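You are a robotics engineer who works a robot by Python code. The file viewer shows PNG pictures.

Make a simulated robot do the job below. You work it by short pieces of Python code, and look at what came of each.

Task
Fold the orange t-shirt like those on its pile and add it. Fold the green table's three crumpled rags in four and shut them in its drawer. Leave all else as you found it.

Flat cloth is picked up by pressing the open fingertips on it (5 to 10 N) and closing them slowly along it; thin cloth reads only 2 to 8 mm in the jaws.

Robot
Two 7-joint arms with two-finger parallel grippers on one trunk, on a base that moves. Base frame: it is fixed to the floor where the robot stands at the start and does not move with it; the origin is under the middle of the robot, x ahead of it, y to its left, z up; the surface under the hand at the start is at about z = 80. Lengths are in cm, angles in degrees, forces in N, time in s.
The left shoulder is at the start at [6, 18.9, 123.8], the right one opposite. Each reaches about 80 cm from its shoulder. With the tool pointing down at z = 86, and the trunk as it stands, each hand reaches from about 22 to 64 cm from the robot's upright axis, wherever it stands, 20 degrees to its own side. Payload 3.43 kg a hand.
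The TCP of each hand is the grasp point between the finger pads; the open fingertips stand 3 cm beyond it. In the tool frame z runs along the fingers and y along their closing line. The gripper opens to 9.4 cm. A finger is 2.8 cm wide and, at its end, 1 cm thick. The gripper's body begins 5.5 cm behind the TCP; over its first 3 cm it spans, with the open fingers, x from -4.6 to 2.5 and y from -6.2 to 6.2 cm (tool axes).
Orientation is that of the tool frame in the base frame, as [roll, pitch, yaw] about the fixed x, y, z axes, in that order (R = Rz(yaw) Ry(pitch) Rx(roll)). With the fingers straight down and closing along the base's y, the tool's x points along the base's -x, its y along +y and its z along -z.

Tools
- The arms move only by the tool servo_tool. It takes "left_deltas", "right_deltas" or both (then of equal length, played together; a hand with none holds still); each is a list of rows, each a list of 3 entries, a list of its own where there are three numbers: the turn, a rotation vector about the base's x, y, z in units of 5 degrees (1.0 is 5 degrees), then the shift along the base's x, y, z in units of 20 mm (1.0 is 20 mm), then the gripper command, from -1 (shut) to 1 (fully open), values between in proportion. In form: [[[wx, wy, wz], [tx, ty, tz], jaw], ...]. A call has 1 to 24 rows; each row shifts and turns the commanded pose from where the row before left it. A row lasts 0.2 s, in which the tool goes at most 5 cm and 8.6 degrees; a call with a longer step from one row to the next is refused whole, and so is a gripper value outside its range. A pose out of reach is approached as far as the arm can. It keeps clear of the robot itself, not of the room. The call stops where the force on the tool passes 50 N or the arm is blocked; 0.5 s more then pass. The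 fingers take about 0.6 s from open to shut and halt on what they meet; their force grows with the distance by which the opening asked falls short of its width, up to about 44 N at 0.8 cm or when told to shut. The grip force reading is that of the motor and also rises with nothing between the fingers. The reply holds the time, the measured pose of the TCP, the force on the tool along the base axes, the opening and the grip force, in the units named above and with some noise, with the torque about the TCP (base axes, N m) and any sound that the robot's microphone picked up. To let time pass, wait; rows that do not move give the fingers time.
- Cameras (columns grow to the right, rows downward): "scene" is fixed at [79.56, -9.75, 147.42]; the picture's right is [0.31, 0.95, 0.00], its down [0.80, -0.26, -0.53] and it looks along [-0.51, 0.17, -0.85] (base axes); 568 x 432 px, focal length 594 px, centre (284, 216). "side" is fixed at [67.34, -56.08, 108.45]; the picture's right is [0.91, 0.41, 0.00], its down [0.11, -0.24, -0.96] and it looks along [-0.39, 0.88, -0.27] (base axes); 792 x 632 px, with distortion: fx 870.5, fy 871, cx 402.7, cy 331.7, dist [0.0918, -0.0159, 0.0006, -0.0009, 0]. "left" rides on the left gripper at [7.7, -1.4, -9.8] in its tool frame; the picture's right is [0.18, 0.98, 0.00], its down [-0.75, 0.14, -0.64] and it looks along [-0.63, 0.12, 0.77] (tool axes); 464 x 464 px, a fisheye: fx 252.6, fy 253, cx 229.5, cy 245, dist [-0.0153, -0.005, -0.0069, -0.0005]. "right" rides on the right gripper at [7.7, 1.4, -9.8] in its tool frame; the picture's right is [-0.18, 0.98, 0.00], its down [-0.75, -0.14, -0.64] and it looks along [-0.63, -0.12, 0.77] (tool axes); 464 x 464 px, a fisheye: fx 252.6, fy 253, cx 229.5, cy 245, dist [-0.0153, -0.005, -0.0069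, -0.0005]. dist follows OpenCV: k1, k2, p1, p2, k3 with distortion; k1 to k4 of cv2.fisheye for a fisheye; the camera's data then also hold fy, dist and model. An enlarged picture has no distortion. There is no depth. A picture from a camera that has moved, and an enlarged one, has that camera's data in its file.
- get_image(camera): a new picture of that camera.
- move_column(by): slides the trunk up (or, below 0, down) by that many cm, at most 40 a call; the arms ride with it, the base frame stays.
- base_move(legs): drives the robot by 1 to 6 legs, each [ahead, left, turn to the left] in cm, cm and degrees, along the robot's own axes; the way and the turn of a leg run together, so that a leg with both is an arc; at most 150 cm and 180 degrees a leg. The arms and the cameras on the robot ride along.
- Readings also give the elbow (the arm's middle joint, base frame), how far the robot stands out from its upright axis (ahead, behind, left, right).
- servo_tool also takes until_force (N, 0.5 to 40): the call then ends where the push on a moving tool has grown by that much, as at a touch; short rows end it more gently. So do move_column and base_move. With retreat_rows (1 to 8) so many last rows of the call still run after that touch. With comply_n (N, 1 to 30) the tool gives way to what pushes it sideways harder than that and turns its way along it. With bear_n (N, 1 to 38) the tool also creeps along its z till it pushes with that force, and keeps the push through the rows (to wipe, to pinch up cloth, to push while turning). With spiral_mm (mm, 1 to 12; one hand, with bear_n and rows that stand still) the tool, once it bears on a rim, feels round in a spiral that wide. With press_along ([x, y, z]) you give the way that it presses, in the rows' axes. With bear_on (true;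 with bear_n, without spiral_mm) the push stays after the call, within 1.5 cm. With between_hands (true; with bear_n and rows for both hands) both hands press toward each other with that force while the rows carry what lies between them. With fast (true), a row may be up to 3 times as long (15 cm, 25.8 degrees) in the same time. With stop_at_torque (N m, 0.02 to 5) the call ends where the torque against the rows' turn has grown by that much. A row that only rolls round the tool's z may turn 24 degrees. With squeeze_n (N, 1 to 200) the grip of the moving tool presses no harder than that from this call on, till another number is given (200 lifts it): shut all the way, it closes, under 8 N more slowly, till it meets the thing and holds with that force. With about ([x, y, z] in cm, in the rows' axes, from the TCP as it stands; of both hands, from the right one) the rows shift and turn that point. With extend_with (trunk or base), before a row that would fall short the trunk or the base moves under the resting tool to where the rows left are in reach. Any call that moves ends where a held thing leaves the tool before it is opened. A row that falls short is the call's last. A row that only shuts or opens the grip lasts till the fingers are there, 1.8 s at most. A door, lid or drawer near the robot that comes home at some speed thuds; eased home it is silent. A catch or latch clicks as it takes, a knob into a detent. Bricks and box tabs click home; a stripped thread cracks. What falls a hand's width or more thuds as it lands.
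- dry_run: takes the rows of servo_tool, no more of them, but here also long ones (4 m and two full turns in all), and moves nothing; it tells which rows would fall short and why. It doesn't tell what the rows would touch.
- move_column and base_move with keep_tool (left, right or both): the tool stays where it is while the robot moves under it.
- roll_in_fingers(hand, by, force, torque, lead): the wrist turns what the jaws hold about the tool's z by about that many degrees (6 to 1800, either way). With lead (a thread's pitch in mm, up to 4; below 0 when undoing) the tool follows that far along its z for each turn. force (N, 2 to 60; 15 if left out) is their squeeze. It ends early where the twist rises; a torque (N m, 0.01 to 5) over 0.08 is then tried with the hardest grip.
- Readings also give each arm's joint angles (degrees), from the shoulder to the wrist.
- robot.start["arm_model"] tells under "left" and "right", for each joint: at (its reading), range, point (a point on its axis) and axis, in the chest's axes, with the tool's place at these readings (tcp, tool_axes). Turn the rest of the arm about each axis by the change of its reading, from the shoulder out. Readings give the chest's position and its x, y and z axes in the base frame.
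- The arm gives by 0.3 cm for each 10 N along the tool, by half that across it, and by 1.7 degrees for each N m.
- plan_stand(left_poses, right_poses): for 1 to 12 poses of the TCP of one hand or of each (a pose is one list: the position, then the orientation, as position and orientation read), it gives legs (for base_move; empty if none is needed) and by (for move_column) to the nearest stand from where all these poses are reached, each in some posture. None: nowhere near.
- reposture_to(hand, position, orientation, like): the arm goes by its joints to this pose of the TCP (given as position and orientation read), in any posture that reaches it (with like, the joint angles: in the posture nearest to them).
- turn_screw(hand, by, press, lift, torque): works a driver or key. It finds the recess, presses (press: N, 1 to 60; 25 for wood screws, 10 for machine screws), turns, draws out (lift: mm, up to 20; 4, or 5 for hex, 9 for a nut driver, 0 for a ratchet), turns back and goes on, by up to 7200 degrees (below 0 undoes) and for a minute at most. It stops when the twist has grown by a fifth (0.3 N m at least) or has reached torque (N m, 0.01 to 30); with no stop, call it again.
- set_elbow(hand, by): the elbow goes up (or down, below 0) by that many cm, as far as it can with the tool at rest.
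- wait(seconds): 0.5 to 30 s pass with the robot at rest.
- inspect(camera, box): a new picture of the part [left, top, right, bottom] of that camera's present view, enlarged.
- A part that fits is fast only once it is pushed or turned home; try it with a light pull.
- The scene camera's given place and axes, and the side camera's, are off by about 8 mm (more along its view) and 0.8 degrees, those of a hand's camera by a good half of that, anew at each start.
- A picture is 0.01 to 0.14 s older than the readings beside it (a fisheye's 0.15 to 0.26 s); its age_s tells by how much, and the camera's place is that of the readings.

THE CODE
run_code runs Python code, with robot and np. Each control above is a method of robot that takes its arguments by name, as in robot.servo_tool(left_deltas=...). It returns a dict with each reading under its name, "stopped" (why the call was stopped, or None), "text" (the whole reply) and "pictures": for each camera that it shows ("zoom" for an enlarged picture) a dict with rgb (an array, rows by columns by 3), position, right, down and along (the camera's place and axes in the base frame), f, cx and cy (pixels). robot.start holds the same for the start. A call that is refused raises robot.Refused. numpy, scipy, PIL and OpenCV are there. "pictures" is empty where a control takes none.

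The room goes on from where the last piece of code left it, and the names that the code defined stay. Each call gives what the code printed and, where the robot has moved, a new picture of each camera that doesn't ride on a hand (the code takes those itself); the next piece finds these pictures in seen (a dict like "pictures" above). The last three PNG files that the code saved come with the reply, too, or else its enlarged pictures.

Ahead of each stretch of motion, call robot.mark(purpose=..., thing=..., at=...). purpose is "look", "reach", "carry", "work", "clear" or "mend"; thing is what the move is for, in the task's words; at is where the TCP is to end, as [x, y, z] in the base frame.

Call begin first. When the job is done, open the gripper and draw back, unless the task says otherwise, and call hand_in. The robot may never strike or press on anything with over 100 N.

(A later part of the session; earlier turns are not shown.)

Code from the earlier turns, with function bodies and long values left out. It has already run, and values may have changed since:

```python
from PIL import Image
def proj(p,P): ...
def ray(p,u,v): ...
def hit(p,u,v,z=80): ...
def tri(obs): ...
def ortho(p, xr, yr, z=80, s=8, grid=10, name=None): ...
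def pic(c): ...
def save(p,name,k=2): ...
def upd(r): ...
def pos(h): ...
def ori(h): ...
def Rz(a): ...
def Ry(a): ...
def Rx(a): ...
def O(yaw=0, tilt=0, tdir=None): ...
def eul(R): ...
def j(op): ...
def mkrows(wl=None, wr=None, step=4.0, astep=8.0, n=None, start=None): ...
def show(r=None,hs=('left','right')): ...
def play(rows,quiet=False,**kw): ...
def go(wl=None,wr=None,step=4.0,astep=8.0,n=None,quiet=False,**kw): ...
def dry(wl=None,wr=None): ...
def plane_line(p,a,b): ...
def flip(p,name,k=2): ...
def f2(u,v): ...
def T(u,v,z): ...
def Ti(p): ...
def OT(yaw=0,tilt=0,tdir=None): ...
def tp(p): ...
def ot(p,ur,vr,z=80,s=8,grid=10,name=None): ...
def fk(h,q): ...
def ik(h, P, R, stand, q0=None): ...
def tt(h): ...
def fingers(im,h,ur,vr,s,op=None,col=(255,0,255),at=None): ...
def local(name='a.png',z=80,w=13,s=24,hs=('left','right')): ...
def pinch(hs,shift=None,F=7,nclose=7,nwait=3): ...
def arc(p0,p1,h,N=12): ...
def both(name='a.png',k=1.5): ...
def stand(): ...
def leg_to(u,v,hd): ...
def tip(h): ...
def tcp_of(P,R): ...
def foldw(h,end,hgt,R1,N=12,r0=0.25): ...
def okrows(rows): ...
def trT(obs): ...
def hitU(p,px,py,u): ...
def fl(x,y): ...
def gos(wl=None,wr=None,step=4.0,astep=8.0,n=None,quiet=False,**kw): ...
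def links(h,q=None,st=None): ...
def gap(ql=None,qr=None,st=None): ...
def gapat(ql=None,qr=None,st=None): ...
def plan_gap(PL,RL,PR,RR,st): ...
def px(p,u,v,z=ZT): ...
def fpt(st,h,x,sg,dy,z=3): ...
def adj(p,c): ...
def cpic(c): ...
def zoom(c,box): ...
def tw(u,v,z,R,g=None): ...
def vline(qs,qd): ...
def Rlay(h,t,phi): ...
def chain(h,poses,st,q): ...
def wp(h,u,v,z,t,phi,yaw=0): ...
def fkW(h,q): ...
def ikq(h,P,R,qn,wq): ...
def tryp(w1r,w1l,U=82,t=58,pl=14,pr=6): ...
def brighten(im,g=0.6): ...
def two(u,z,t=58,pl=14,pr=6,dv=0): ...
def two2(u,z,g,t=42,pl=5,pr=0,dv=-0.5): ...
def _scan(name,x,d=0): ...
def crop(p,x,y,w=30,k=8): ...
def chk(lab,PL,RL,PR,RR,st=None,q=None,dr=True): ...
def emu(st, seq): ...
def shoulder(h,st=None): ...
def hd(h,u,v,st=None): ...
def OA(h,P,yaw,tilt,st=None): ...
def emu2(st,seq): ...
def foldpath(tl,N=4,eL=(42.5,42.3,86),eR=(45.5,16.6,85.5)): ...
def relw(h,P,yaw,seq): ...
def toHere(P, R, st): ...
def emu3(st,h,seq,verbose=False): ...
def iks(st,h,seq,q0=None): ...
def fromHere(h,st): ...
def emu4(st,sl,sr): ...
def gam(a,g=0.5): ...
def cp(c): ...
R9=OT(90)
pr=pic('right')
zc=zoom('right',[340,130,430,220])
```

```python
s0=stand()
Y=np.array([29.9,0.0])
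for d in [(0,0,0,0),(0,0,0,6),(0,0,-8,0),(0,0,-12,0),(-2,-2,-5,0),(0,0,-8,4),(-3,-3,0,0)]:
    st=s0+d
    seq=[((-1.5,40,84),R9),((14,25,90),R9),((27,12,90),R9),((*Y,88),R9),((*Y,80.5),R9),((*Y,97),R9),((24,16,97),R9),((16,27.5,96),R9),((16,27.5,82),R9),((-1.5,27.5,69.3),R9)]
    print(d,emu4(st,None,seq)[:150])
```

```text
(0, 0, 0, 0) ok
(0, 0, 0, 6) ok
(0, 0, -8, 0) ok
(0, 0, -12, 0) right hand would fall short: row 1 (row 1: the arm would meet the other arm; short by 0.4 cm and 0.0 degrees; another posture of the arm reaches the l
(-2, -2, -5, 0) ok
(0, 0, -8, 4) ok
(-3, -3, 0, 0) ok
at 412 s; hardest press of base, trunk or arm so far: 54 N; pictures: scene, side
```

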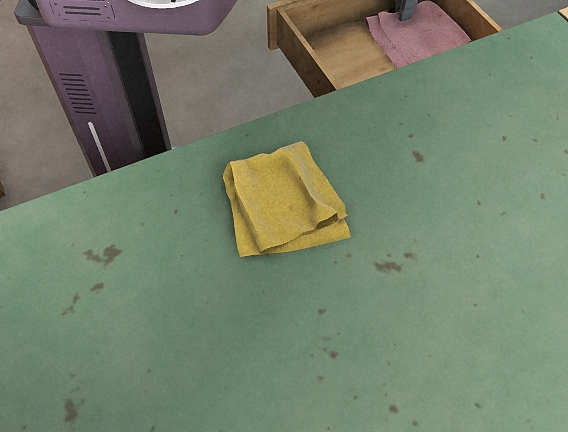

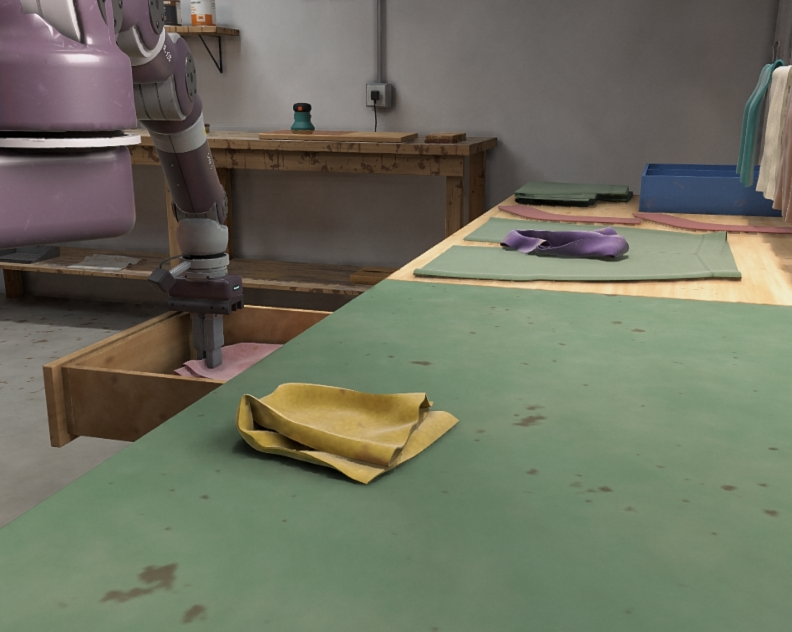

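```python
robot.mark(purpose='clear',thing='pink rag',at=T(0,42,84).tolist())
gos(None,[tw(-1.5,44.6,69.7,R9,j(2.2)),tw(-1.5,44.6,73.5,R9,j(2.4)),tw(2,41,81,R9,j(3))],step=3,n=[3,2,2])
Pk1=pic('right'); Pk1z=zoom('right',[60,60,320,320]); save(Pk1z,'a.png',1.8)
save(zoom('scene',[320,0,480,90]),'c.png',1.8)
robot.mark(purpose='reach',thing='yellow rag',at=T(29.9,0,83.6).tolist())
gos(None,[tw(14,25,89,R9,j(4)),tw(27,12,90,R9,j(4.8)),tw(29.9,0,86.5,R9,j(4.8))],step=4)
local('b.png',z=82,w=14,s=28,hs=('right',))
```

```text
right [-3.3 40.9 83.9] [-180.    0.  -82.] F [-0.5, -0.1, -0.6] op 2.81 g 0.1
stopped: None | t 414.1 base [-4.93, -2.03, 67.3] chest z 114.43
right [29.7  3.9 89.5] [-180.   -0.  -82.] F [-0.3, -0.2, -0.2] op 4.92 g 0.1
stopped: None | t 418.2 base [-4.93, -2.03, 67.3] chest z 114.18
at 418 s; hardest press of base, trunk or arm so far: 54 N; pictures: scene, side, a.png, c.png, b.png
```

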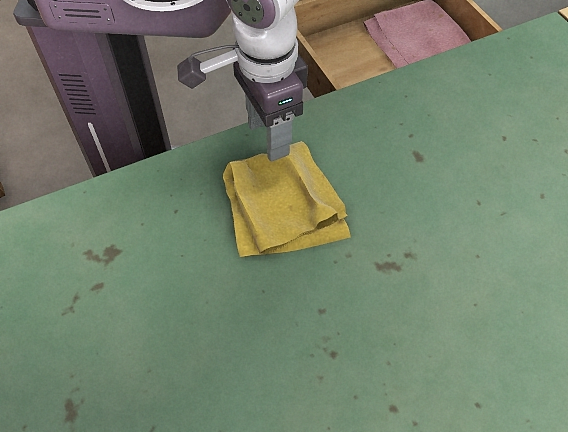

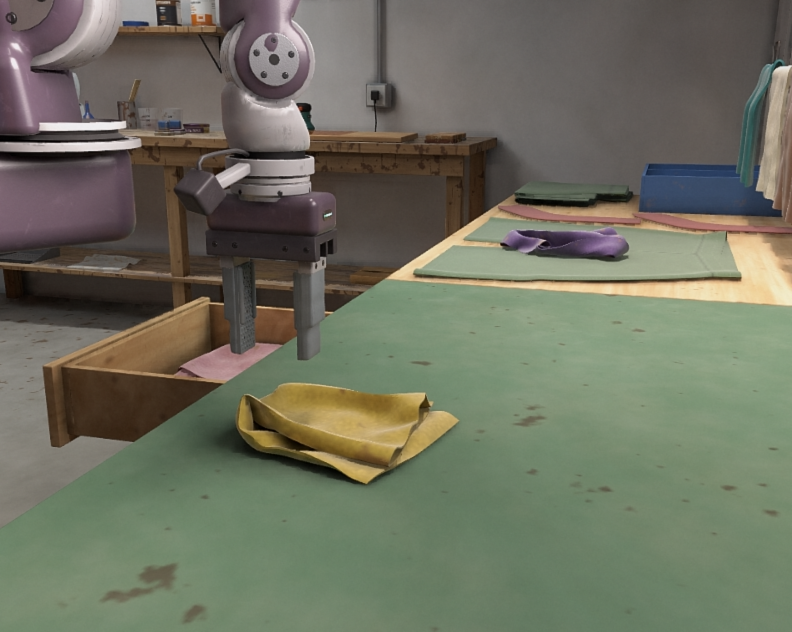

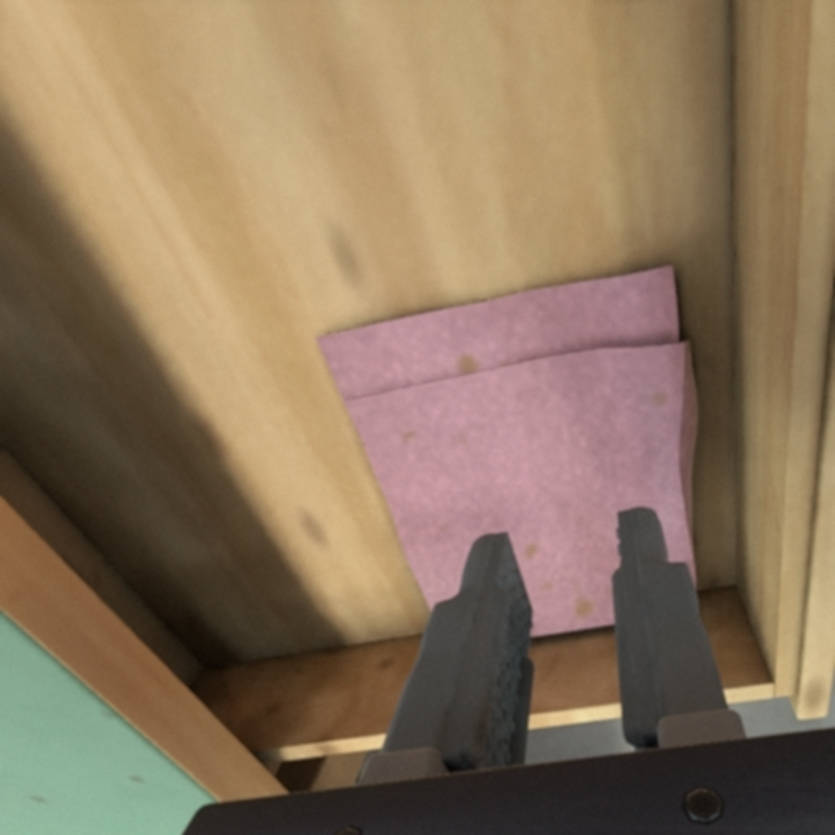

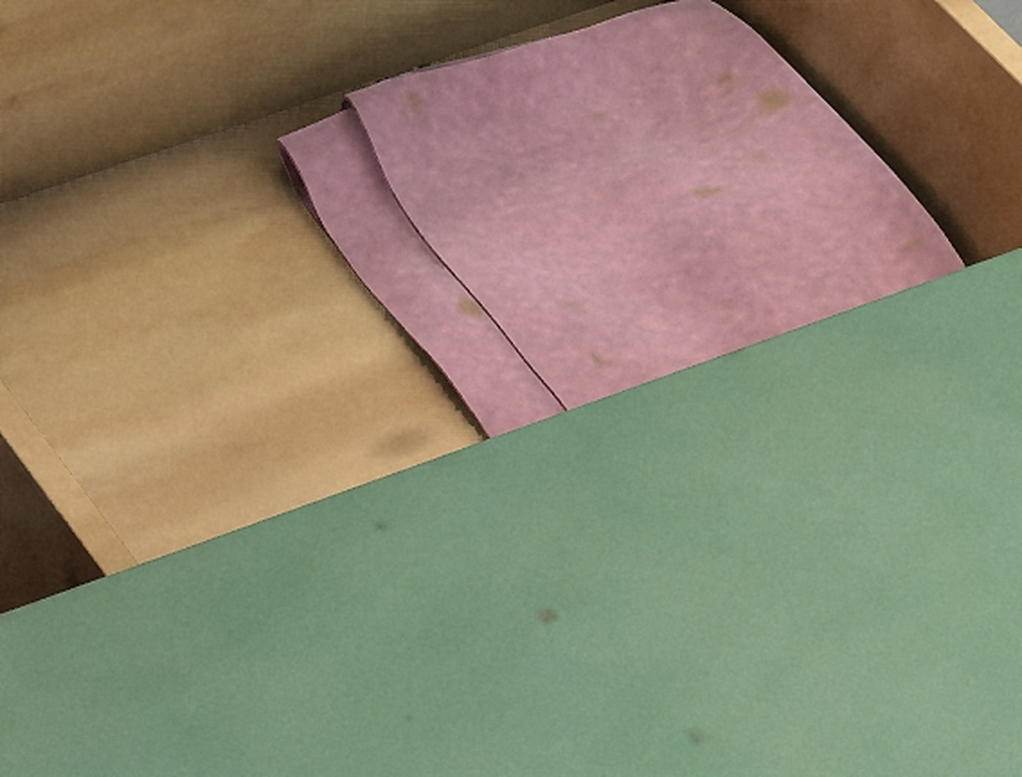

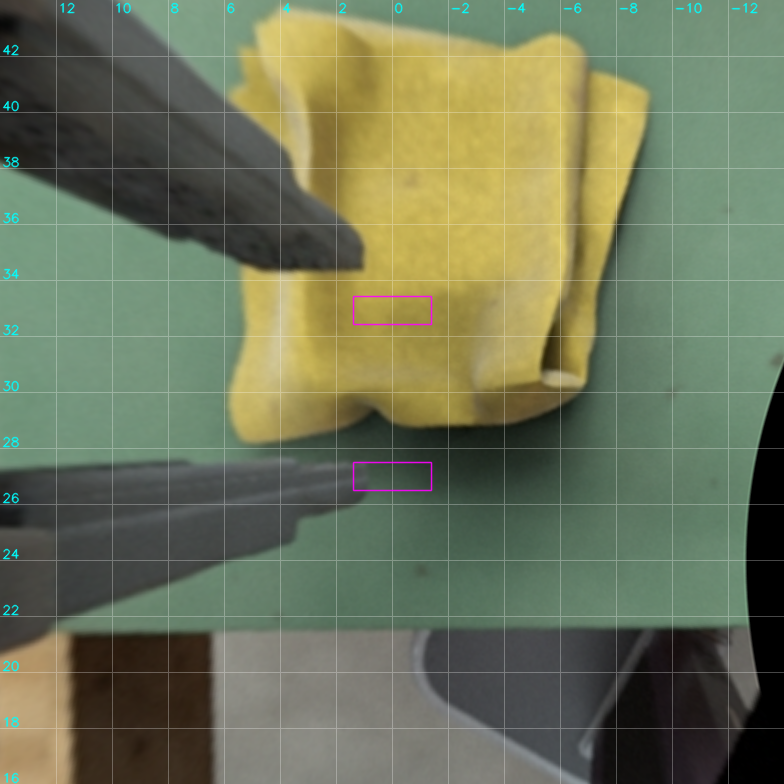

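```python
gos(None,[tw(29.35,-0.4,83.5,R9,j(3.6)),tw(29.35,-0.4,81.6,R9,j(3.6))],step=1.5,n=[2,2])
save(zoom('side',[200,330,480,500]),'c.png',1.2)
robot.mark(purpose='work',thing='yellow rag',at=T(29.35,-0.4,84).tolist())
r=pinch(['right'],F=4,nclose=4,nwait=1); print(Ti(tip('right')))
save(pic('right'),'a.png',1.6); save(zoom('side',[200,330,480,500]),'b.png',1.2)
```

```text
right [29.2  3.4 84.6] [180.  -0. -82.] F [-0.4, -0.2, -0.3] op 3.63 g 0.1
stopped: None | t 419.6 base [-4.93, -2.03, 67.3] chest z 114.18
right [29.3  3.5 84.2] [-180.    0.  -82.] F [1.3, -0.4, 7.5] op 0.41 g 44.0
stopped: None | t 426.9 base [-4.93, -2.03, 67.3] chest z 114.18
[29.52788264 -0.38538161 81.17004112]
at 427 s; hardest press of base, trunk or arm so far: 54 N; pictures: scene, side, c.png, a.png, b.png
```

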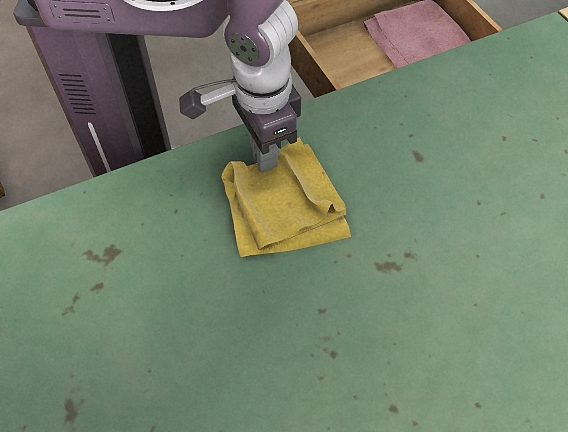

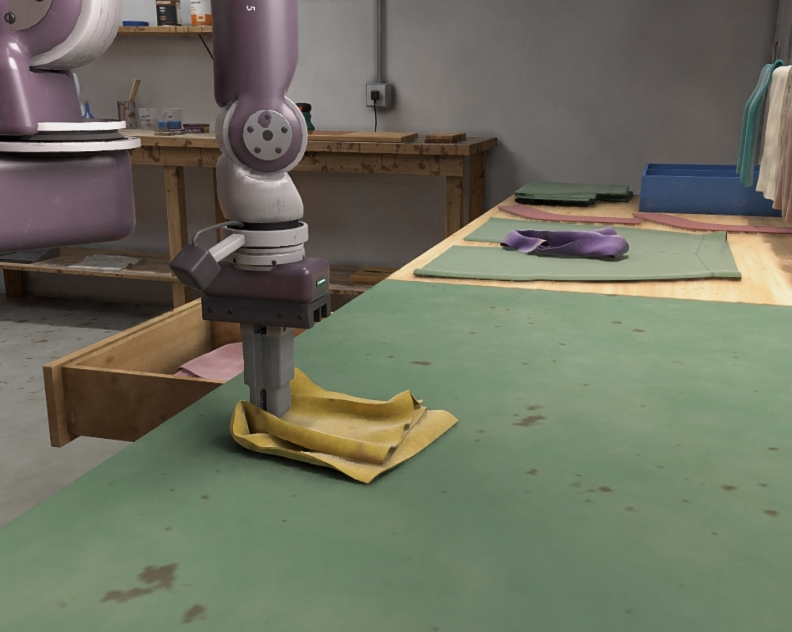

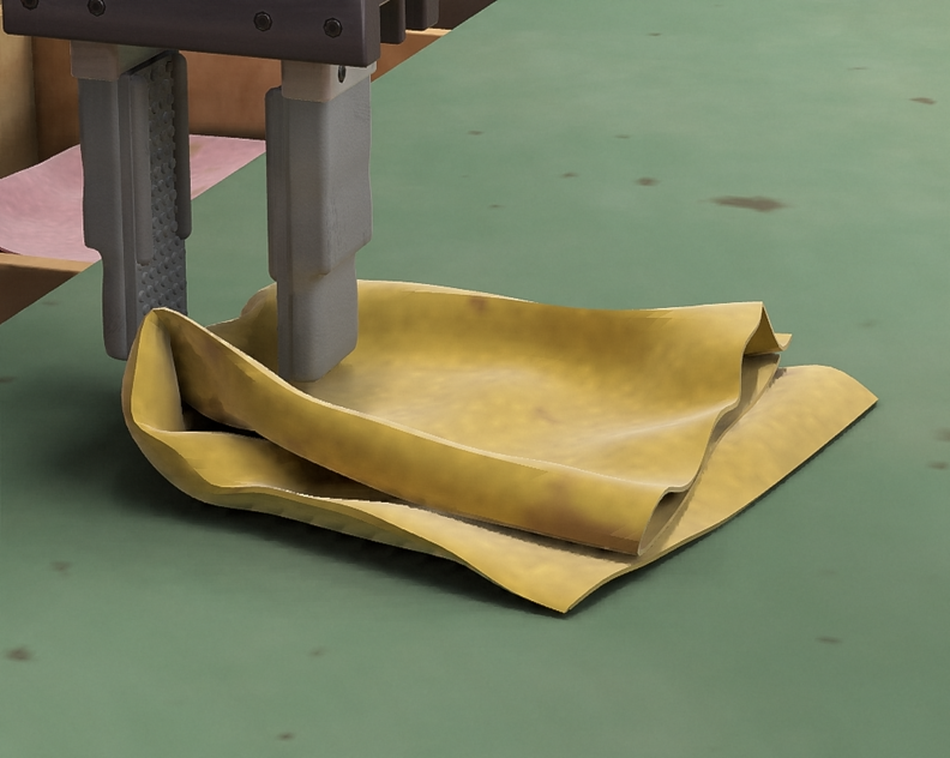

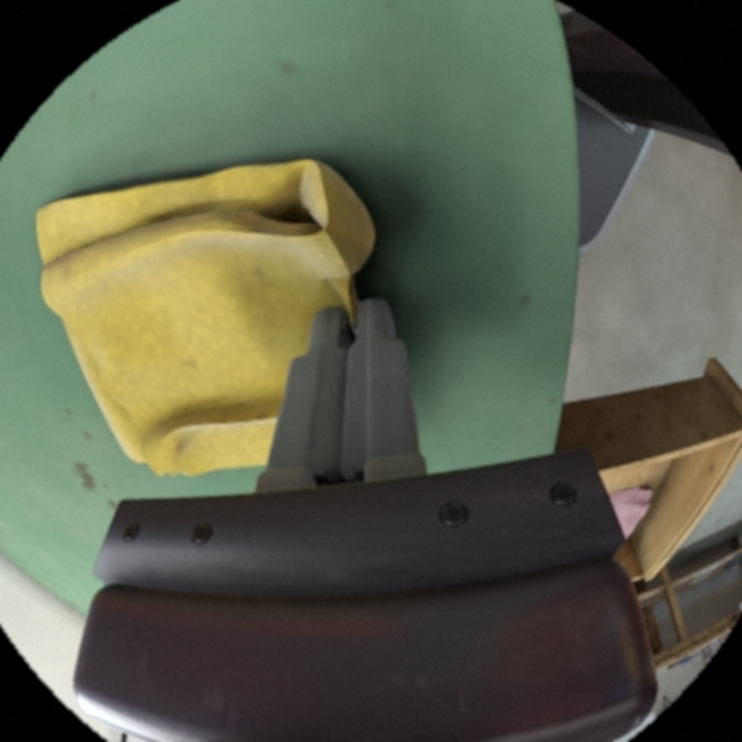

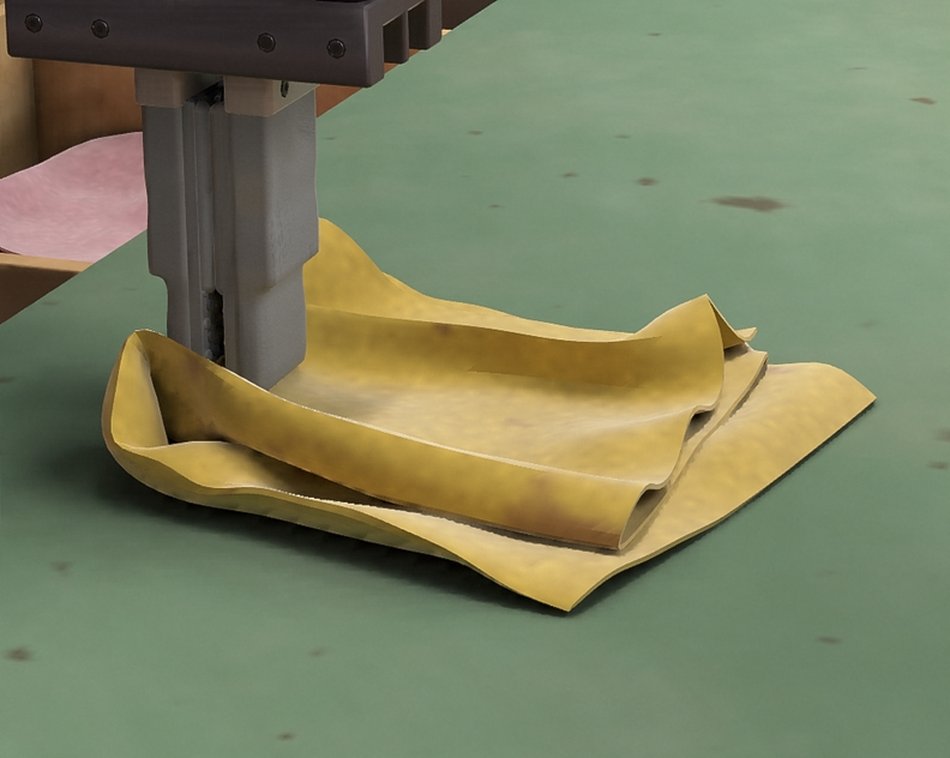

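```python
robot.mark(purpose='carry',thing='yellow rag',at=T(-1.5,27.5,72.5).tolist())
gos(None,[tw(29.8,-0.3,84,R9,-1),tw(31,0,90,R9,-1),tw(32,2,97,R9,-1)],step=2,n=[2,3,4])
save(pic('right'),'a.png',1.6); save(zoom('side',[180,200,480,480]),'b.png',1.2); save(zoom('scene',[200,70,400,270]),'c.png',1.6)
```

```text
right [31.2  6.1 99.6] [180.  -0. -83.] F [-0.3, 0.0, -0.7] op 0.3 g 44.3
stopped: None | t 429.9 base [-4.93, -2.03, 67.3] chest z 113.9
at 431 s; hardest press of base, trunk or arm so far: 54 N; pictures: scene, side, a.png, b.png, c.png
```

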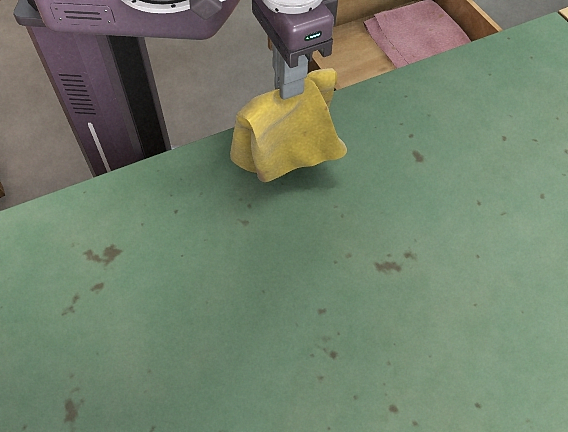

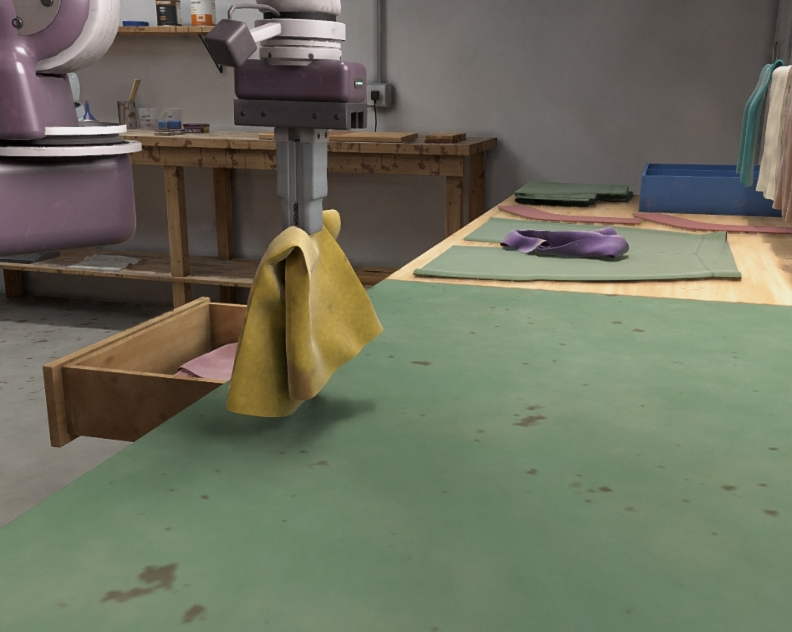

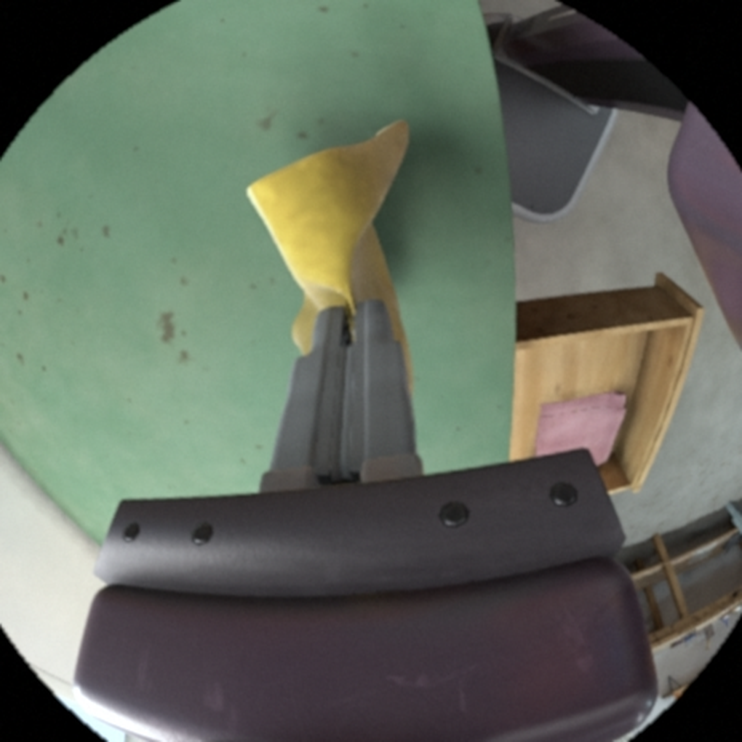

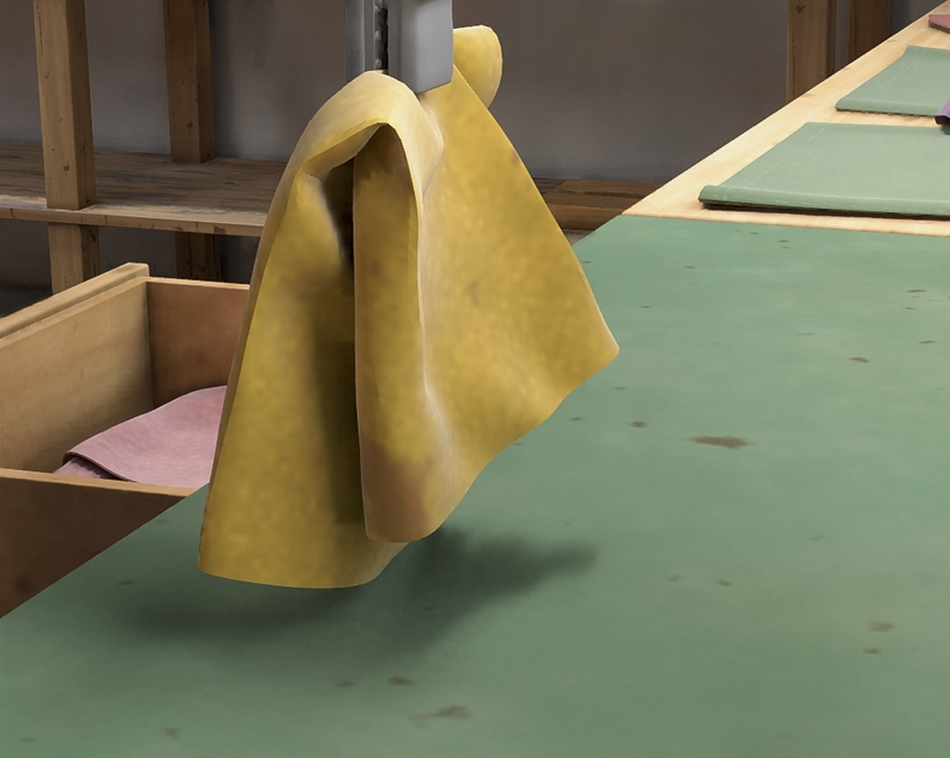

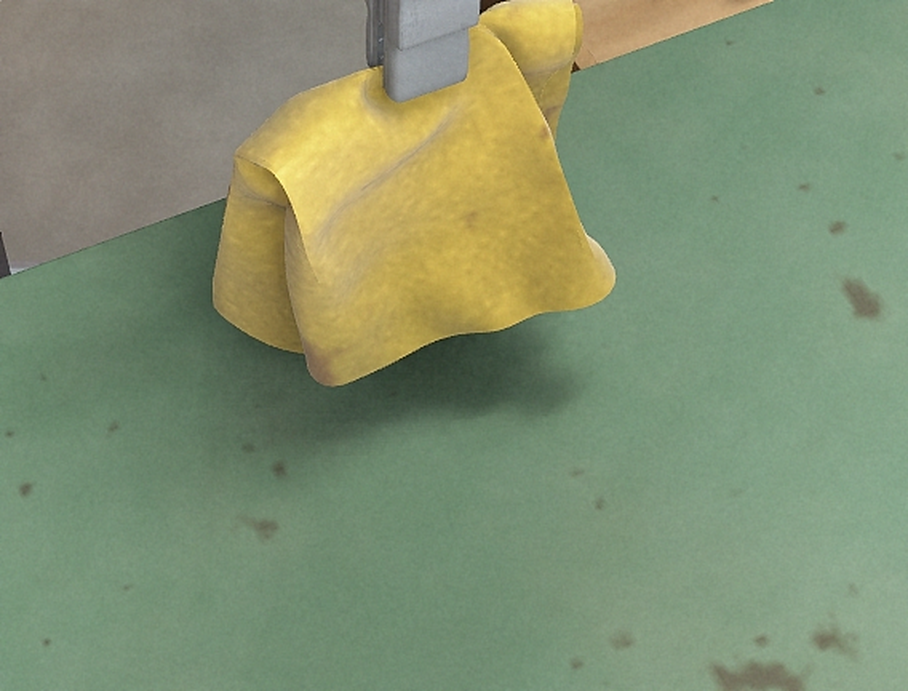

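```python
gos(None,[tw(25,16,97.5,R9,-1),tw(13,29,97,R9,-1),tw(13,29,87.5,R9,-1)],step=2.5)
pr=pic('right'); save(pr,'a.png',1.6)
Image.fromarray(np.hstack([ot(pr,(-10,24),(14,44),z=z_,s=20,grid=2) for z_ in (75.5,68)])).save('b.png')
save(zoom('side',[100,200,380,430]),'c.png',1.2)
```

```text
right [ 9.  30.5 90.5] [180.   0. -82.] F [-0.2, -0.2, -0.3] op 0.3 g 44.1
stopped: None | t 437.0 base [-4.93, -2.03, 67.3] chest z 113.57
at 438 s; hardest press of base, trunk or arm so far: 54 N; pictures: scene, side, a.png, b.png, c.png
```

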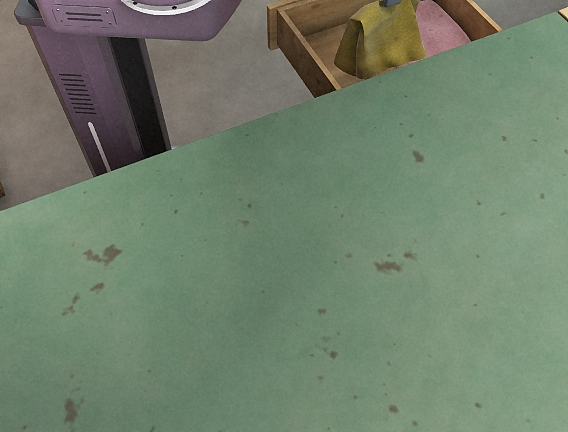

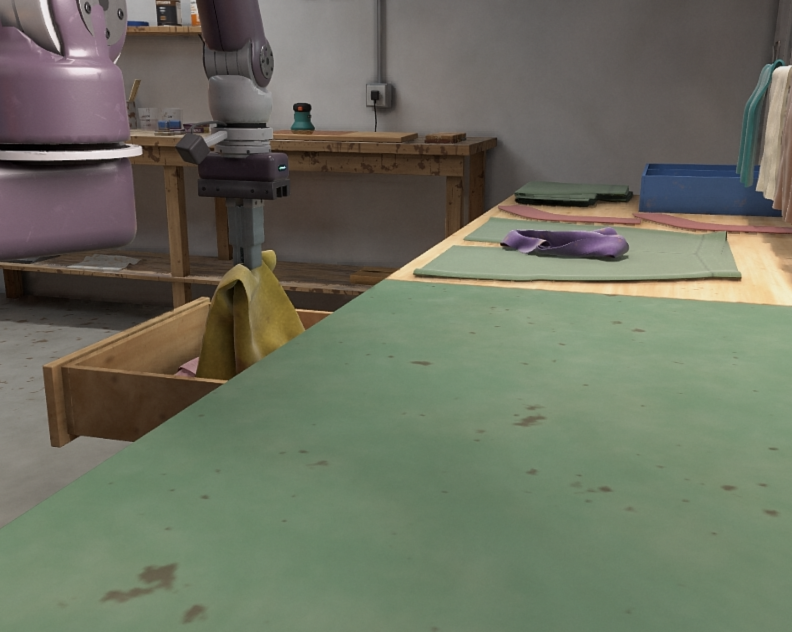

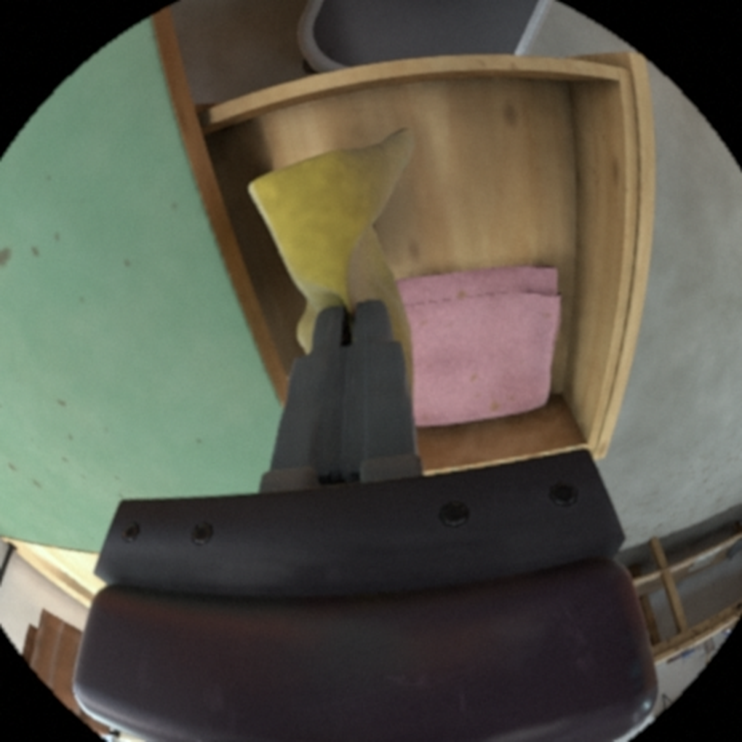

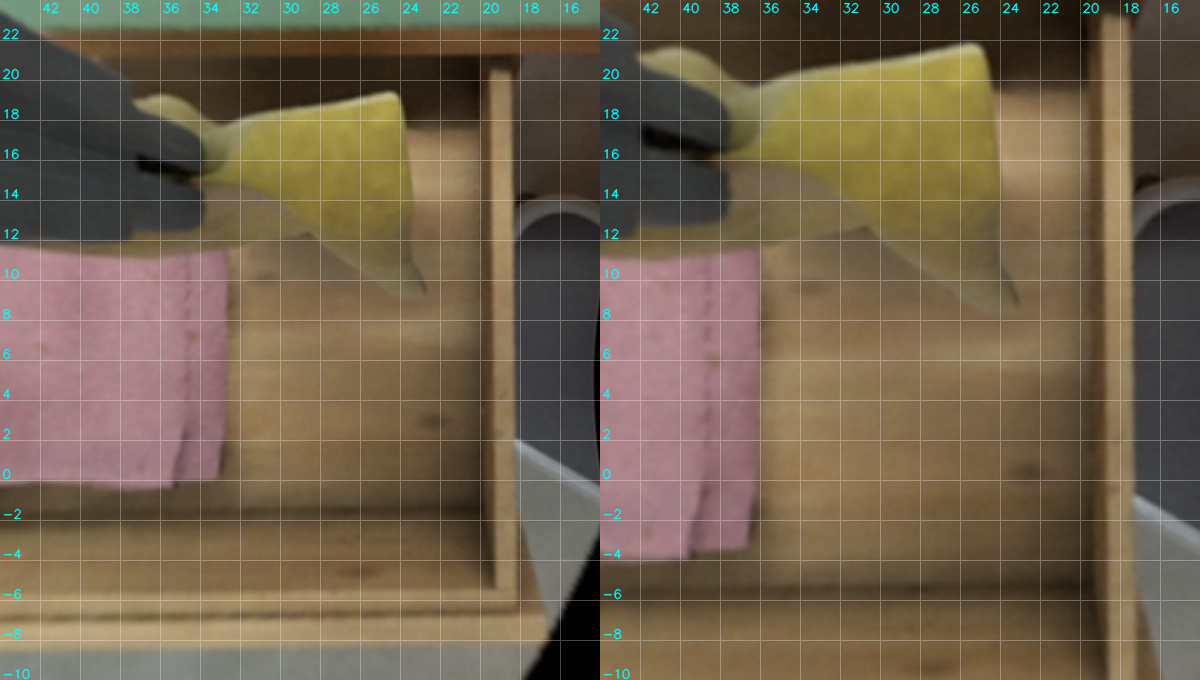

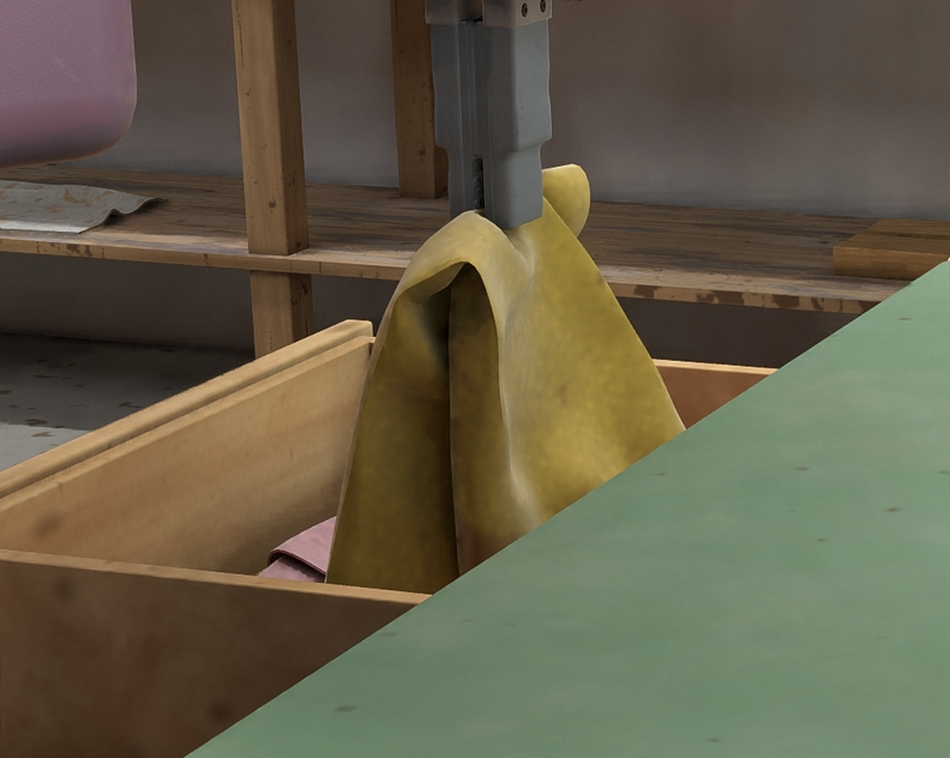

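```python
gos(None,[tw(16.5,28.8,83.5,R9,-1),tw(15.5,28.8,81.7,R9,-1),tw(11,28.8,80.3,R9,-1),tw(6,28.8,76.7,R9,-1)],step=1.5)
save(pic('right'),'a.png',1.6); save(zoom('side',[100,250,330,430]),'b.png',1.2); save(zoom('scene',[290,0,450,100]),'c.png',1.8)
```

```text
right [ 2.2 29.3 79.7] [-180.   -0.  -82.] F [-0.1, -0.2, -0.3] op 0.3 g 44.1
stopped: None | t 441.8 base [-4.93, -2.03, 67.3] chest z 114.02
at 442 s; hardest press of base, trunk or arm so far: 54 N; pictures: scene, side, a.png, b.png, c.png
```

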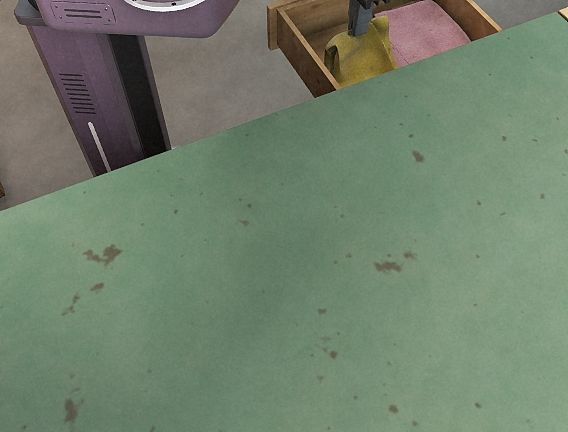

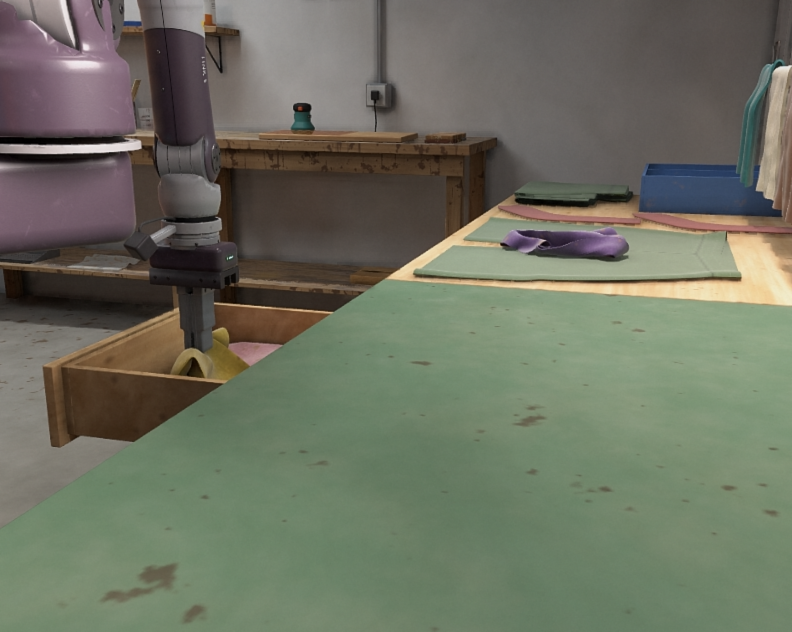

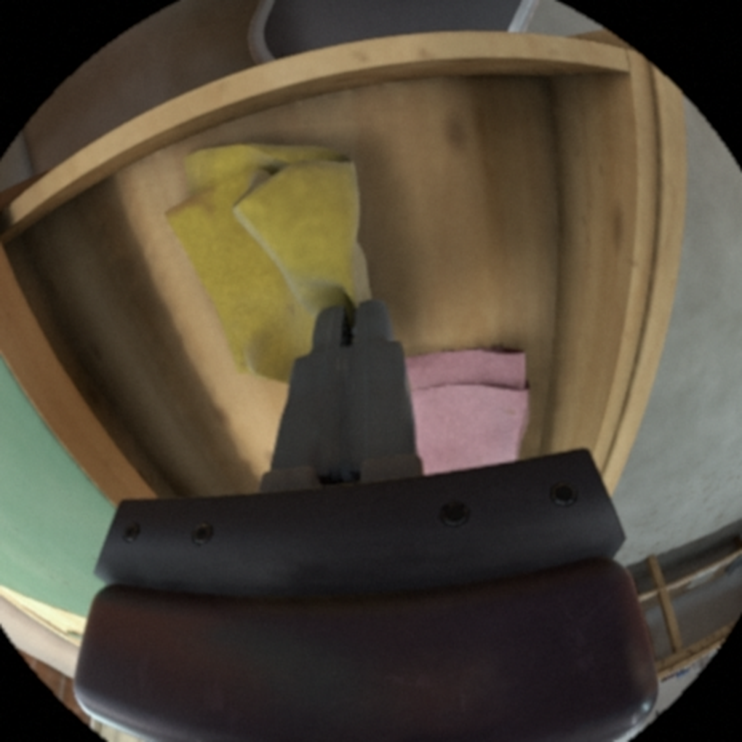

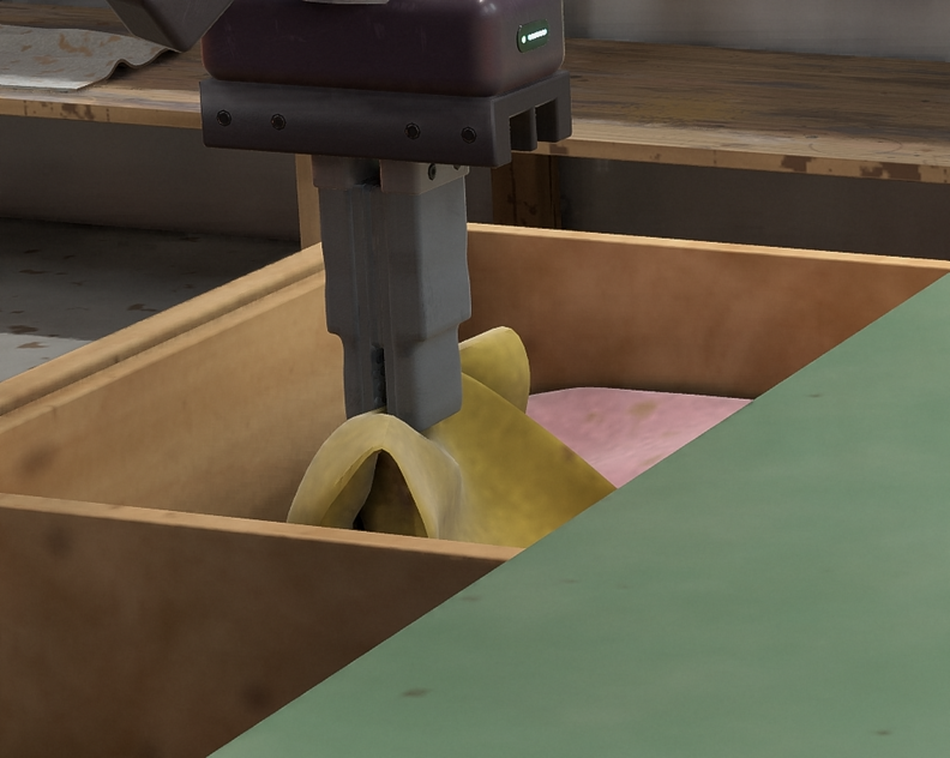

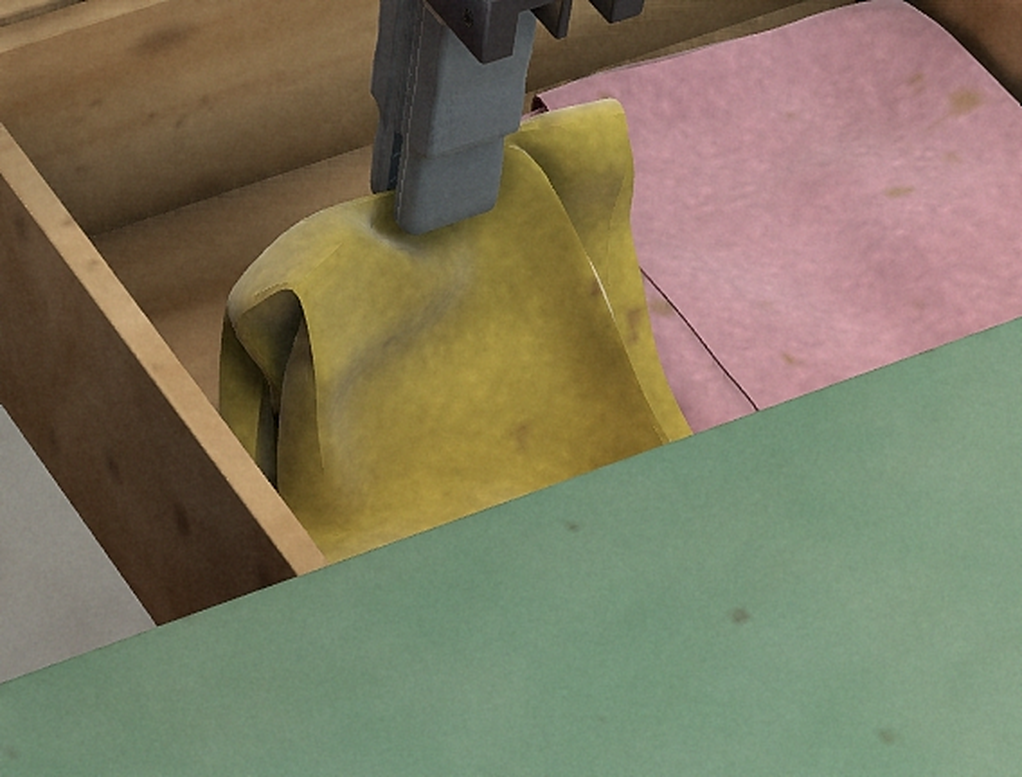

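```python
gos(None,[tw(1.3,28.6,72.8,R9,-1),tw(-2.0,28.5,69.6,R9,-1)],step=1.5)
save(pic('right'),'a.png',1.6); save(zoom('scene',[280,0,440,100]),'c.png',1.8)
```

```text
right [-5.7 28.  72.9] [-180.    0.  -82.] F [1.4, -0.1, 8.4] op 0.33 g 44.0
stopped: None | t 443.9 base [-4.93, -2.03, 67.3] chest z 114.03
at 444 s; hardest press of base, trunk or arm so far: 54 N; pictures: scene, side, a.png, c.png
```

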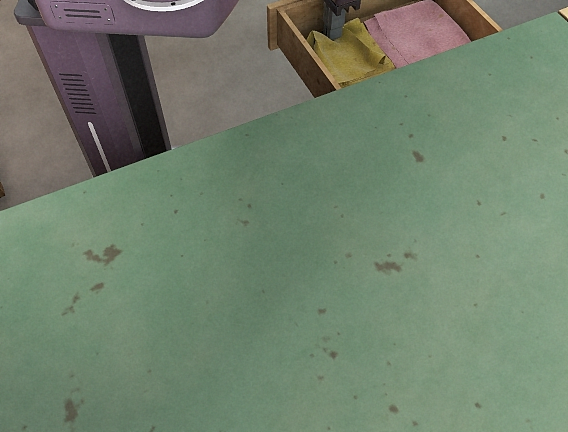

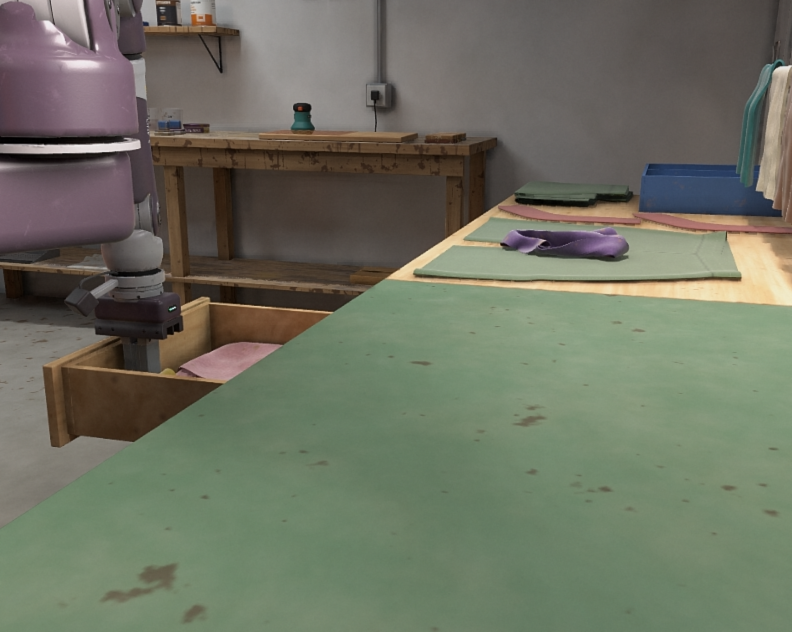

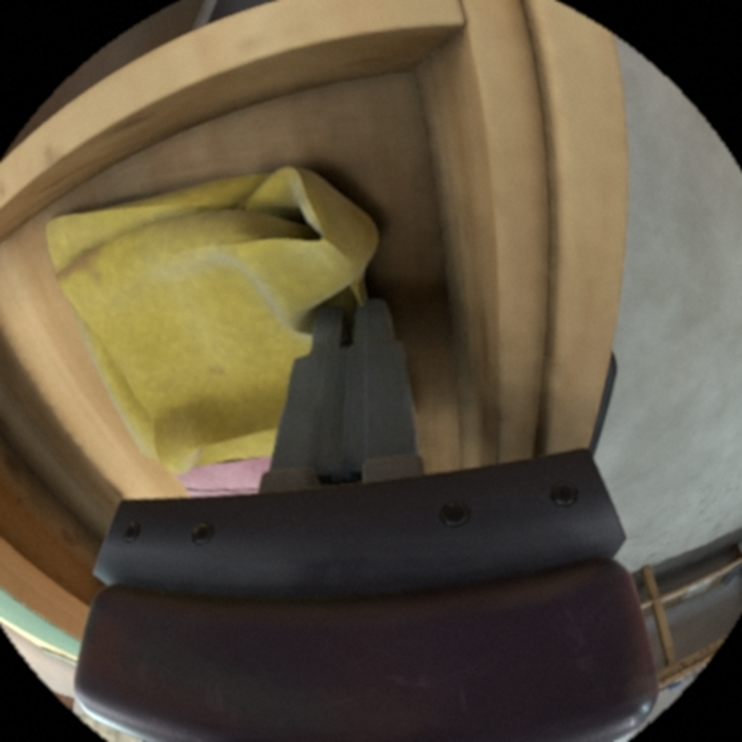

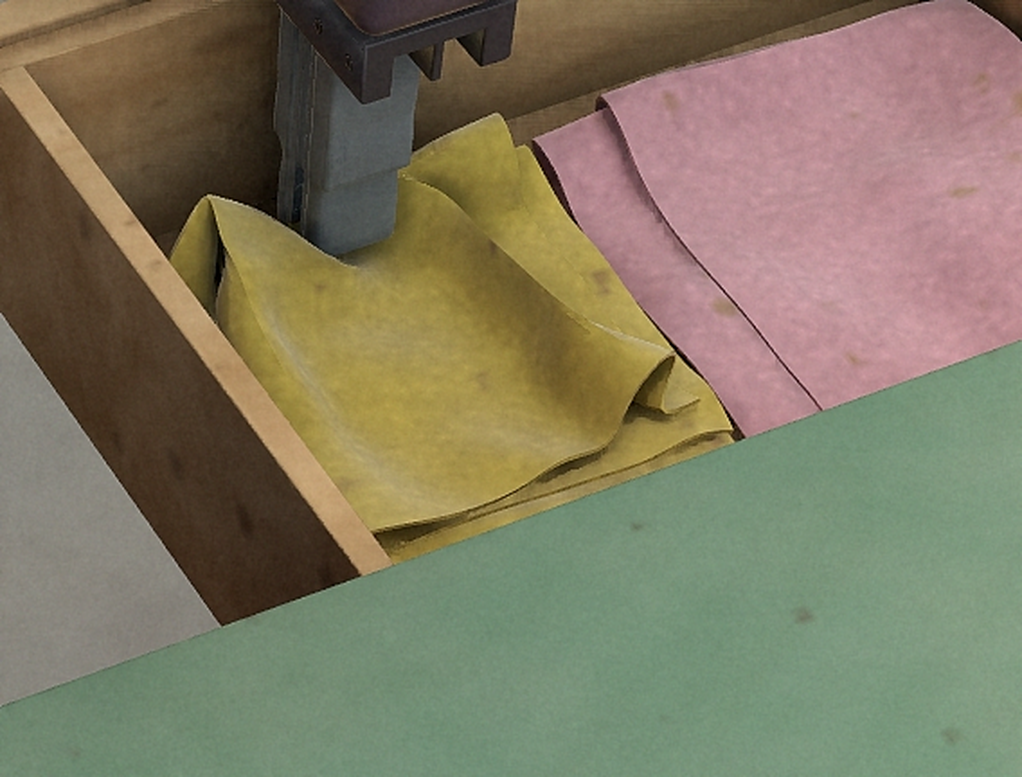

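```python
robot.mark(purpose='clear',thing='yellow rag',at=T(2,30,85).tolist())
gos(None,[tw(-2.0,28.5,70.8,R9,j(2.2)),tw(-2.0,28.5,75,R9,j(2.6)),tw(2,31,81,R9,j(3))],step=3,n=[3,2,2])
Yk=zoom('right',[90,30,330,270]); save(Yk,'a.png',1.8)
Ysc=zoom('scene',[280,0,440,100]); save(Ysc,'c.png',1.8)
pr=pic('right'); Image.fromarray(ot(pr,(-8,20),(17,54),z=69,s=26,grid=2)).save('b.png')
```

```text
right [-2.1 31.  83.8] [180.  -0. -83.] F [-0.2, -0.2, -0.3] op 3.03 g 0.0
stopped: None | t 446.1 base [-4.93, -2.03, 67.3] chest z 114.01
at 446 s; hardest press of base, trunk or arm so far: 54 N; pictures: scene, side, a.png, c.png, b.png
```

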